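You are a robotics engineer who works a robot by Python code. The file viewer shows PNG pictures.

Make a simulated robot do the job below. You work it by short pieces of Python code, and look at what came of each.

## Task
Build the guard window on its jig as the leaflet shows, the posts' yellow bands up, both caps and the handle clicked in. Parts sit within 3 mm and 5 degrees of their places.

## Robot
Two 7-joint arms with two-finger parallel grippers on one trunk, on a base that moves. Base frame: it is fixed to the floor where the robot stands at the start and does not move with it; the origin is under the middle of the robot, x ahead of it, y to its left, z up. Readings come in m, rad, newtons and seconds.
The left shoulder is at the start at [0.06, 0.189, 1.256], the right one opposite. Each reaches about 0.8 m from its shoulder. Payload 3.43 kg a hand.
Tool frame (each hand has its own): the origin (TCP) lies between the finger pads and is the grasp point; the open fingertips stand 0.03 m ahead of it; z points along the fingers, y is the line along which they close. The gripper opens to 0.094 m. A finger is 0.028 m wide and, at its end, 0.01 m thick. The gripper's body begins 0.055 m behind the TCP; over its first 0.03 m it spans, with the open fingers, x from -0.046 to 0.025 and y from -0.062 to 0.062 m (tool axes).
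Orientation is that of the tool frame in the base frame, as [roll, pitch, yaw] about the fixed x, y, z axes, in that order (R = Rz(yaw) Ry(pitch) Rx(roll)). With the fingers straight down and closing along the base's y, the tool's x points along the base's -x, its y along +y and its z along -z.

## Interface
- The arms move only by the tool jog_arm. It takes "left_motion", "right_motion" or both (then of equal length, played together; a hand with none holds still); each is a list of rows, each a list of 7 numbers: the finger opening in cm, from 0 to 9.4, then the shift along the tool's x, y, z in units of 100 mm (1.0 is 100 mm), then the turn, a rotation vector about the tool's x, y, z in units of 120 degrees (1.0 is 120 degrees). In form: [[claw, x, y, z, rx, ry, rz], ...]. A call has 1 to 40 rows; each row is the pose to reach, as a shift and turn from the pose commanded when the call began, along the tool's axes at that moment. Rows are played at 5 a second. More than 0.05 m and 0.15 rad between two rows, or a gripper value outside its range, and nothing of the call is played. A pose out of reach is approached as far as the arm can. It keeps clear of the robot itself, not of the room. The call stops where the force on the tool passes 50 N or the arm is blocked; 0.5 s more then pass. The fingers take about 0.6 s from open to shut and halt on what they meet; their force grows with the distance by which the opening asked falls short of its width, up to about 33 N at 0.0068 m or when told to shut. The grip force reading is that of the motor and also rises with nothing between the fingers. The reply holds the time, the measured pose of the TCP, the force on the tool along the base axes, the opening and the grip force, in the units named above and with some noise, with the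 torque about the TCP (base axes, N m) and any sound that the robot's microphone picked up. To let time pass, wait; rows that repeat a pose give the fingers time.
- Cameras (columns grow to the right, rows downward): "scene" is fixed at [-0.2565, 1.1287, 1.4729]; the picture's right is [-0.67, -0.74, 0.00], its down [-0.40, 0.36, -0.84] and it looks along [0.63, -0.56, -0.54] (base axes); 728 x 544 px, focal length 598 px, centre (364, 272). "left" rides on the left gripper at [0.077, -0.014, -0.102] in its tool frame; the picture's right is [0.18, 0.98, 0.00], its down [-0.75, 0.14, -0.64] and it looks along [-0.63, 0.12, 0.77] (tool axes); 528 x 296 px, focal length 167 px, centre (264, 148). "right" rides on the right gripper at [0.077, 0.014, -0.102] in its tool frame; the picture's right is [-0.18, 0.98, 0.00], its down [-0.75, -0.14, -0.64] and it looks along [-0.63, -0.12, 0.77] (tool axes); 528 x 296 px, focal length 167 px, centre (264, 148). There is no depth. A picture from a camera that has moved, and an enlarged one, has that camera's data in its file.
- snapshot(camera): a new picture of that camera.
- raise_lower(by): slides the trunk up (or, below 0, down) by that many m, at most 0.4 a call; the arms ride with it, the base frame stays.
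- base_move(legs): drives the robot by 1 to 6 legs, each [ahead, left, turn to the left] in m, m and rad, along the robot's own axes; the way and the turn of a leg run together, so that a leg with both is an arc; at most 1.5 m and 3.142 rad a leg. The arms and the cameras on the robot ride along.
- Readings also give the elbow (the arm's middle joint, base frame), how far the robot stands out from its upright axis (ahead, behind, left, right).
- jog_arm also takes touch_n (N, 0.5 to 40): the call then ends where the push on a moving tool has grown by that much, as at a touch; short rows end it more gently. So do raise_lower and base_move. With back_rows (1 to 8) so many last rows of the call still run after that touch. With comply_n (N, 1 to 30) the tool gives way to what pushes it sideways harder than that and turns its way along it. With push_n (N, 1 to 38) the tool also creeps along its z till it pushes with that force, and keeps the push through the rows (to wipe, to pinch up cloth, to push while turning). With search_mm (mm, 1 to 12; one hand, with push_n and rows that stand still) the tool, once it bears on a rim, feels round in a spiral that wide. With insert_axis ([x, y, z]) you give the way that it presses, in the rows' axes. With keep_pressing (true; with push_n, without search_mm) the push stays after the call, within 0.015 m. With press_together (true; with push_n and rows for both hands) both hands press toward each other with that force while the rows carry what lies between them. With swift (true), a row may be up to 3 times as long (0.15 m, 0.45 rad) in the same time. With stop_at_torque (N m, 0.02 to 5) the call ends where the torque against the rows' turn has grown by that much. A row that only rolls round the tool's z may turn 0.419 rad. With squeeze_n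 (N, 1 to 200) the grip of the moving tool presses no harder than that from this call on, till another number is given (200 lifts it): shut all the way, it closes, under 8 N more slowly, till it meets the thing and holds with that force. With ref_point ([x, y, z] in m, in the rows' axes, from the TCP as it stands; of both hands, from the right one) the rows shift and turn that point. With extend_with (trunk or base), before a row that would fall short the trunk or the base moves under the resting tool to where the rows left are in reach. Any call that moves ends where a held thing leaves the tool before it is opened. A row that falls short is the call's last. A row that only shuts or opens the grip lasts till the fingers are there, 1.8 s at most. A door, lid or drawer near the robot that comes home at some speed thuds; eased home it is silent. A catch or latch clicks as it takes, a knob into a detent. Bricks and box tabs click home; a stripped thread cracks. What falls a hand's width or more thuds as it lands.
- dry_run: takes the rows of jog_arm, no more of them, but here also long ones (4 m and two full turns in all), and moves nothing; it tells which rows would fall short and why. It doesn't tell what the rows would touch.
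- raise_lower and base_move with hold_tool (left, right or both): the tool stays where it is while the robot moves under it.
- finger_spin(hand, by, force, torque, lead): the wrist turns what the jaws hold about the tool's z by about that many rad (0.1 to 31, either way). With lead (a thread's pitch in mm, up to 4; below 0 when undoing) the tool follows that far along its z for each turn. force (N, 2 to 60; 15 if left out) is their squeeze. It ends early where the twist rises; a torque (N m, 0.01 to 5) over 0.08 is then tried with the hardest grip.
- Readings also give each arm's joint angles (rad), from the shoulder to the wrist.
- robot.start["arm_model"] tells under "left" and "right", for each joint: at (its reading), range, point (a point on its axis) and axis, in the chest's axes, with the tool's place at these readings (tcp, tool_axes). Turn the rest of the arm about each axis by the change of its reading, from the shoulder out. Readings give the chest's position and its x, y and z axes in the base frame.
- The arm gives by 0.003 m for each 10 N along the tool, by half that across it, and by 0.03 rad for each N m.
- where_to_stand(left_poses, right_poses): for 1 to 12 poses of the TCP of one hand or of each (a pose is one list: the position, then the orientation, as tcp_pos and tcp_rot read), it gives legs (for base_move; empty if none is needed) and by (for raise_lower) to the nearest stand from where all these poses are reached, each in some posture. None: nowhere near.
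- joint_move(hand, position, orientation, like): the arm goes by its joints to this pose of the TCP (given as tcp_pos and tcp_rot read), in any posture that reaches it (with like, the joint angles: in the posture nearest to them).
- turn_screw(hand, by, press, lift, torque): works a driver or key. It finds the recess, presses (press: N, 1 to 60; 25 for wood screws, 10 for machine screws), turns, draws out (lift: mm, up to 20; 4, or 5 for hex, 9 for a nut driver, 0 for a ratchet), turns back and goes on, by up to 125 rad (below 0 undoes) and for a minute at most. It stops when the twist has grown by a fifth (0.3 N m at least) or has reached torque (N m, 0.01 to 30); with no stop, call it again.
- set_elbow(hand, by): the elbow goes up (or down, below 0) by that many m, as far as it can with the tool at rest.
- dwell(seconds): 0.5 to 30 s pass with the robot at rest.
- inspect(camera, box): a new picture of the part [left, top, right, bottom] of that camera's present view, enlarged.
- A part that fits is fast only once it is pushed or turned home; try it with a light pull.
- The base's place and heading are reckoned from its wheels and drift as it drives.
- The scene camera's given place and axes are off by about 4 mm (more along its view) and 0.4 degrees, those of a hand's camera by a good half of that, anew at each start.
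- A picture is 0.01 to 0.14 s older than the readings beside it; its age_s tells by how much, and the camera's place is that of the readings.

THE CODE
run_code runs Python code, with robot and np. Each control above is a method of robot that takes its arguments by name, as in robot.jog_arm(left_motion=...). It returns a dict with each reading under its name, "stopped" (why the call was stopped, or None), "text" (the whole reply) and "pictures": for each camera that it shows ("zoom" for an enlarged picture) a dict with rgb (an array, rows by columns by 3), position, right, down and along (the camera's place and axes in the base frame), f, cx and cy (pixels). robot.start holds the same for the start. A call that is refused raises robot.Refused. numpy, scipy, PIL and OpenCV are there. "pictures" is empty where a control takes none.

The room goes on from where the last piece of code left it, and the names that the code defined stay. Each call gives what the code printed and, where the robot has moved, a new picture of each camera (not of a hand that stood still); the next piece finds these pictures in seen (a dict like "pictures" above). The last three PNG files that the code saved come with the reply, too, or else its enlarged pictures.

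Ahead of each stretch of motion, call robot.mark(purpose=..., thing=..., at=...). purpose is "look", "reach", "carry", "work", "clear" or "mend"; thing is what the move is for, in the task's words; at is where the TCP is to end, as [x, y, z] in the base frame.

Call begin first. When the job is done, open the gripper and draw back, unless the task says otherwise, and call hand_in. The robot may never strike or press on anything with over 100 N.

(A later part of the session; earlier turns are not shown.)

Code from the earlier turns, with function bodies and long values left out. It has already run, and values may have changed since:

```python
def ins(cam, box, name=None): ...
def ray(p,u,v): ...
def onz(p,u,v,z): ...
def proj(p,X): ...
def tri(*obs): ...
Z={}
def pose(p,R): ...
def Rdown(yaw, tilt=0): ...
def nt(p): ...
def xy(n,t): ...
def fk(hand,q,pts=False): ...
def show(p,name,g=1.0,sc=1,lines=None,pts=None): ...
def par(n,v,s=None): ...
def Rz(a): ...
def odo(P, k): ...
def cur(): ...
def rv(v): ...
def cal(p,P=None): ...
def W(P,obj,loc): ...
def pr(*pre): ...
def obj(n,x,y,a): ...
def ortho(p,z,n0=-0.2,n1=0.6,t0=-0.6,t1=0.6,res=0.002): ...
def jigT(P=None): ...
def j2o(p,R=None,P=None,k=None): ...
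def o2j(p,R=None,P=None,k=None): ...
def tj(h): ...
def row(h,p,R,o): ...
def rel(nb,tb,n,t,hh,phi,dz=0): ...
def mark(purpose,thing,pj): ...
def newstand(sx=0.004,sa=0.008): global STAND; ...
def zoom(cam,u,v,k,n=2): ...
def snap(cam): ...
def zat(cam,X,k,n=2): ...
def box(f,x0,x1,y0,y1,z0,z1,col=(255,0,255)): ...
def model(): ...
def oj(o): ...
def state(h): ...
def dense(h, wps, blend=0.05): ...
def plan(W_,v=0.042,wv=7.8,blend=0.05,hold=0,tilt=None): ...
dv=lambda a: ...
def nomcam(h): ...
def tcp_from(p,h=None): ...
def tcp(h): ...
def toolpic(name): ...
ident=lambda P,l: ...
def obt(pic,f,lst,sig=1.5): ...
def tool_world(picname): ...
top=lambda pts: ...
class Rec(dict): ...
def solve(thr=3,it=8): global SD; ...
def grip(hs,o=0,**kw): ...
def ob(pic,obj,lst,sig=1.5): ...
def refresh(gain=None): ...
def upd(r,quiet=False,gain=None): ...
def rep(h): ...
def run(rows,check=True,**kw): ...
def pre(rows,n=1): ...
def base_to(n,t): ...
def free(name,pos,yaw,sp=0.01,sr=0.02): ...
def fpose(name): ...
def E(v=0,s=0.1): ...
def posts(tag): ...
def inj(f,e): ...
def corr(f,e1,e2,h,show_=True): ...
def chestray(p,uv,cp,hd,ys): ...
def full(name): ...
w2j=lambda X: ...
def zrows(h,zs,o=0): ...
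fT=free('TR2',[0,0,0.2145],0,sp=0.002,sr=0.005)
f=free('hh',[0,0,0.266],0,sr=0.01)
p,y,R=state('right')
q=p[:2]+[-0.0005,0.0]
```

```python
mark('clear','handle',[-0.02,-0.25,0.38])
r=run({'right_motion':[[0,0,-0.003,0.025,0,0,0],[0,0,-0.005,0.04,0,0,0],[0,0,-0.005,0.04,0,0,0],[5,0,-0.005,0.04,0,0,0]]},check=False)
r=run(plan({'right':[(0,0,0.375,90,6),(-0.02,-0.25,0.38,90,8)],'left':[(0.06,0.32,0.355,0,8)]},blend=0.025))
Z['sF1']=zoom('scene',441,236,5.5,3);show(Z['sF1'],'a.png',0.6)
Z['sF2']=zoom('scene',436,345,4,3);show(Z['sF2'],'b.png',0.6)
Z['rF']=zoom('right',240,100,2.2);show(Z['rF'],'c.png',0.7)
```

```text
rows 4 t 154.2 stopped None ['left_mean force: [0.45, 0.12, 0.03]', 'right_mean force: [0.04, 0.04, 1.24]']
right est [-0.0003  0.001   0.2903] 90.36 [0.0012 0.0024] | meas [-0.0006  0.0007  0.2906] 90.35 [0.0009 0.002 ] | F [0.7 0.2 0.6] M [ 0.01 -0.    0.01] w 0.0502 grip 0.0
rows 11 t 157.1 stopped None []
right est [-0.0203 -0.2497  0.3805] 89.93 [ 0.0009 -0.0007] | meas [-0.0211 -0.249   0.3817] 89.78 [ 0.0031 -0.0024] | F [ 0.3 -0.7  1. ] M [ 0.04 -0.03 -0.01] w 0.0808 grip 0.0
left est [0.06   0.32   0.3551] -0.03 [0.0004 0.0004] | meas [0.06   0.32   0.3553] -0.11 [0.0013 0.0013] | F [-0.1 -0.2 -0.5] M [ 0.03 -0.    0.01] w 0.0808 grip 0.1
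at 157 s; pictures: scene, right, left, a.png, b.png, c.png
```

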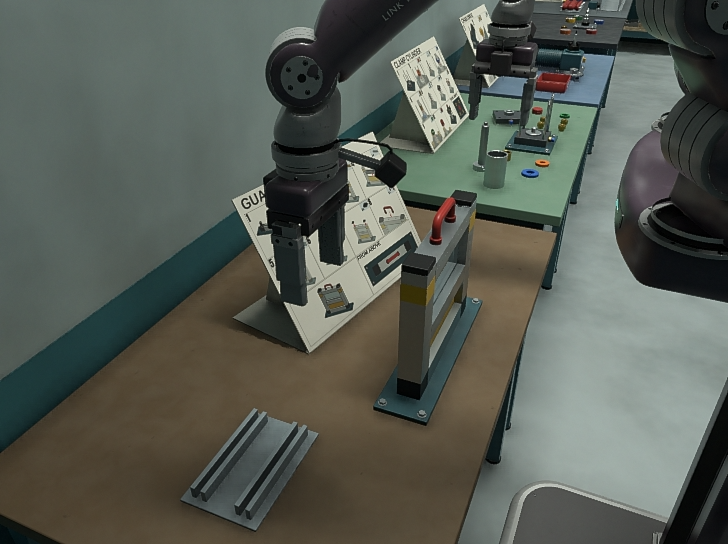

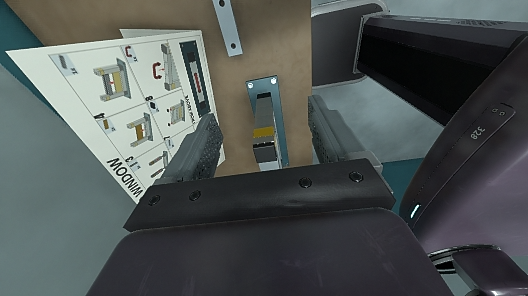

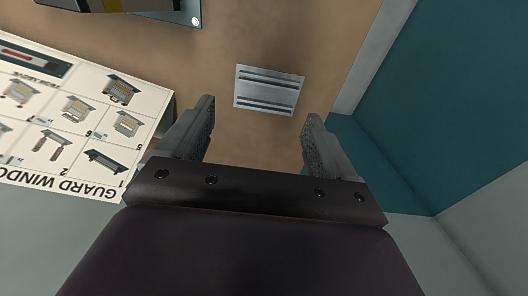

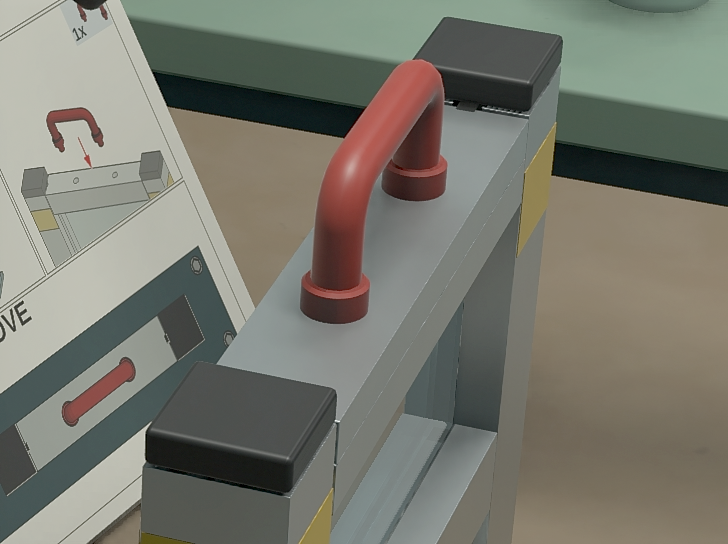

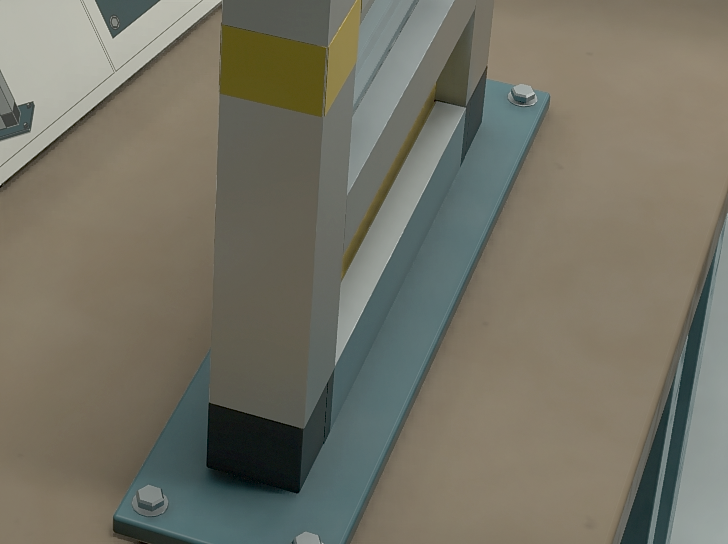

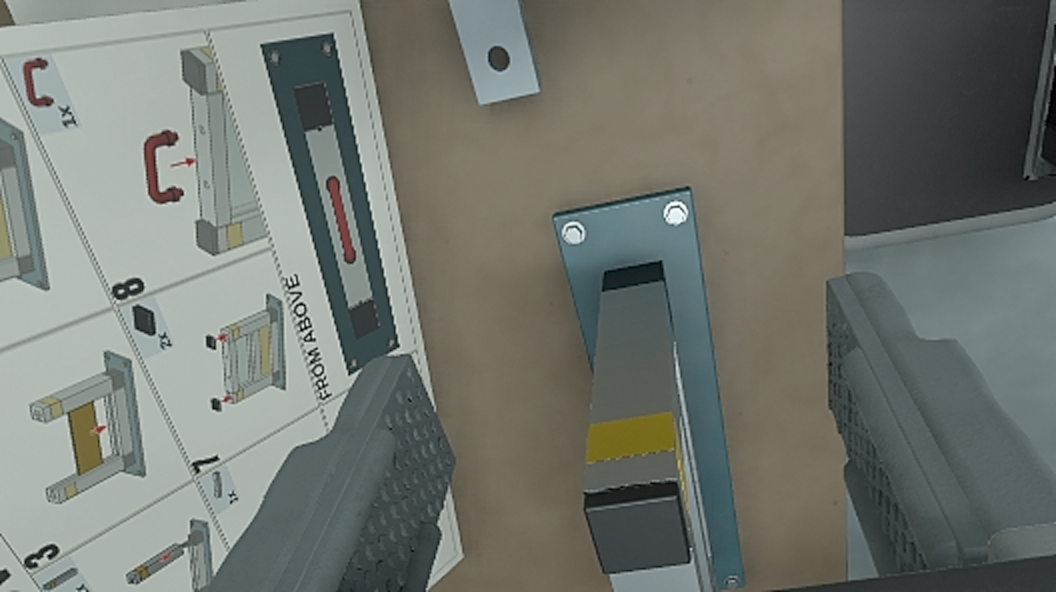

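```python
P=cur();w=P['w'];T=P['hb']+P['H']
for nm,pic,X,uv in [('left post top','sF1',(w,.12+w,T),(143,465)),('left post top','sF1',(-w,.12+w,T),(289,495)),('right post top','sF1',(-w,-.12+w,T),(530,116)),('top rail','sF1',(-w,-P['rl'],T),(527,120)),
  ('mid rail','sF1',(-w,-P['rl'],0.130),(497,433)),('left cap','sF1',(w,.12+w,T+.01),(145,428)),('right cap','sF1',(-w,-.12-w,T+.01),(564,36)),('handle foot','sF1',(0,.04,T),(334,305)),('handle foot','sF1',(0,-.04,T),(414,186)),
  ('left post foot','sF2',(-w,.12+w,P['hb']),(303,429))]:
    c=cal(Z[pic]);Xw=W(P,'jig',X);e=(np.array(uv)-proj(c,Xw)[0])*((Xw-c['position'])@c['along'])/c['f']*1000;print(nm,e.round(1),'mm')
```

```text
left post top [ 0.5 -0.4] mm
left post top [ 0.3 -0.9] mm
right post top [ 0.1 -0.2] mm
top rail [-0.3  0.3] mm
mid rail [ 0.  -0.2] mm
left cap [ 0.7 -1.4] mm
right cap [-0.  -0.6] mm
handle foot [ 0.6 -0.7] mm
handle foot [ 0.3 -0.3] mm
left post foot [ 0.1 -0.1] mm
at 157 s; pictures: none, as the robot has not moved
```

Request:
hand_in()

```text
Handed in.
```

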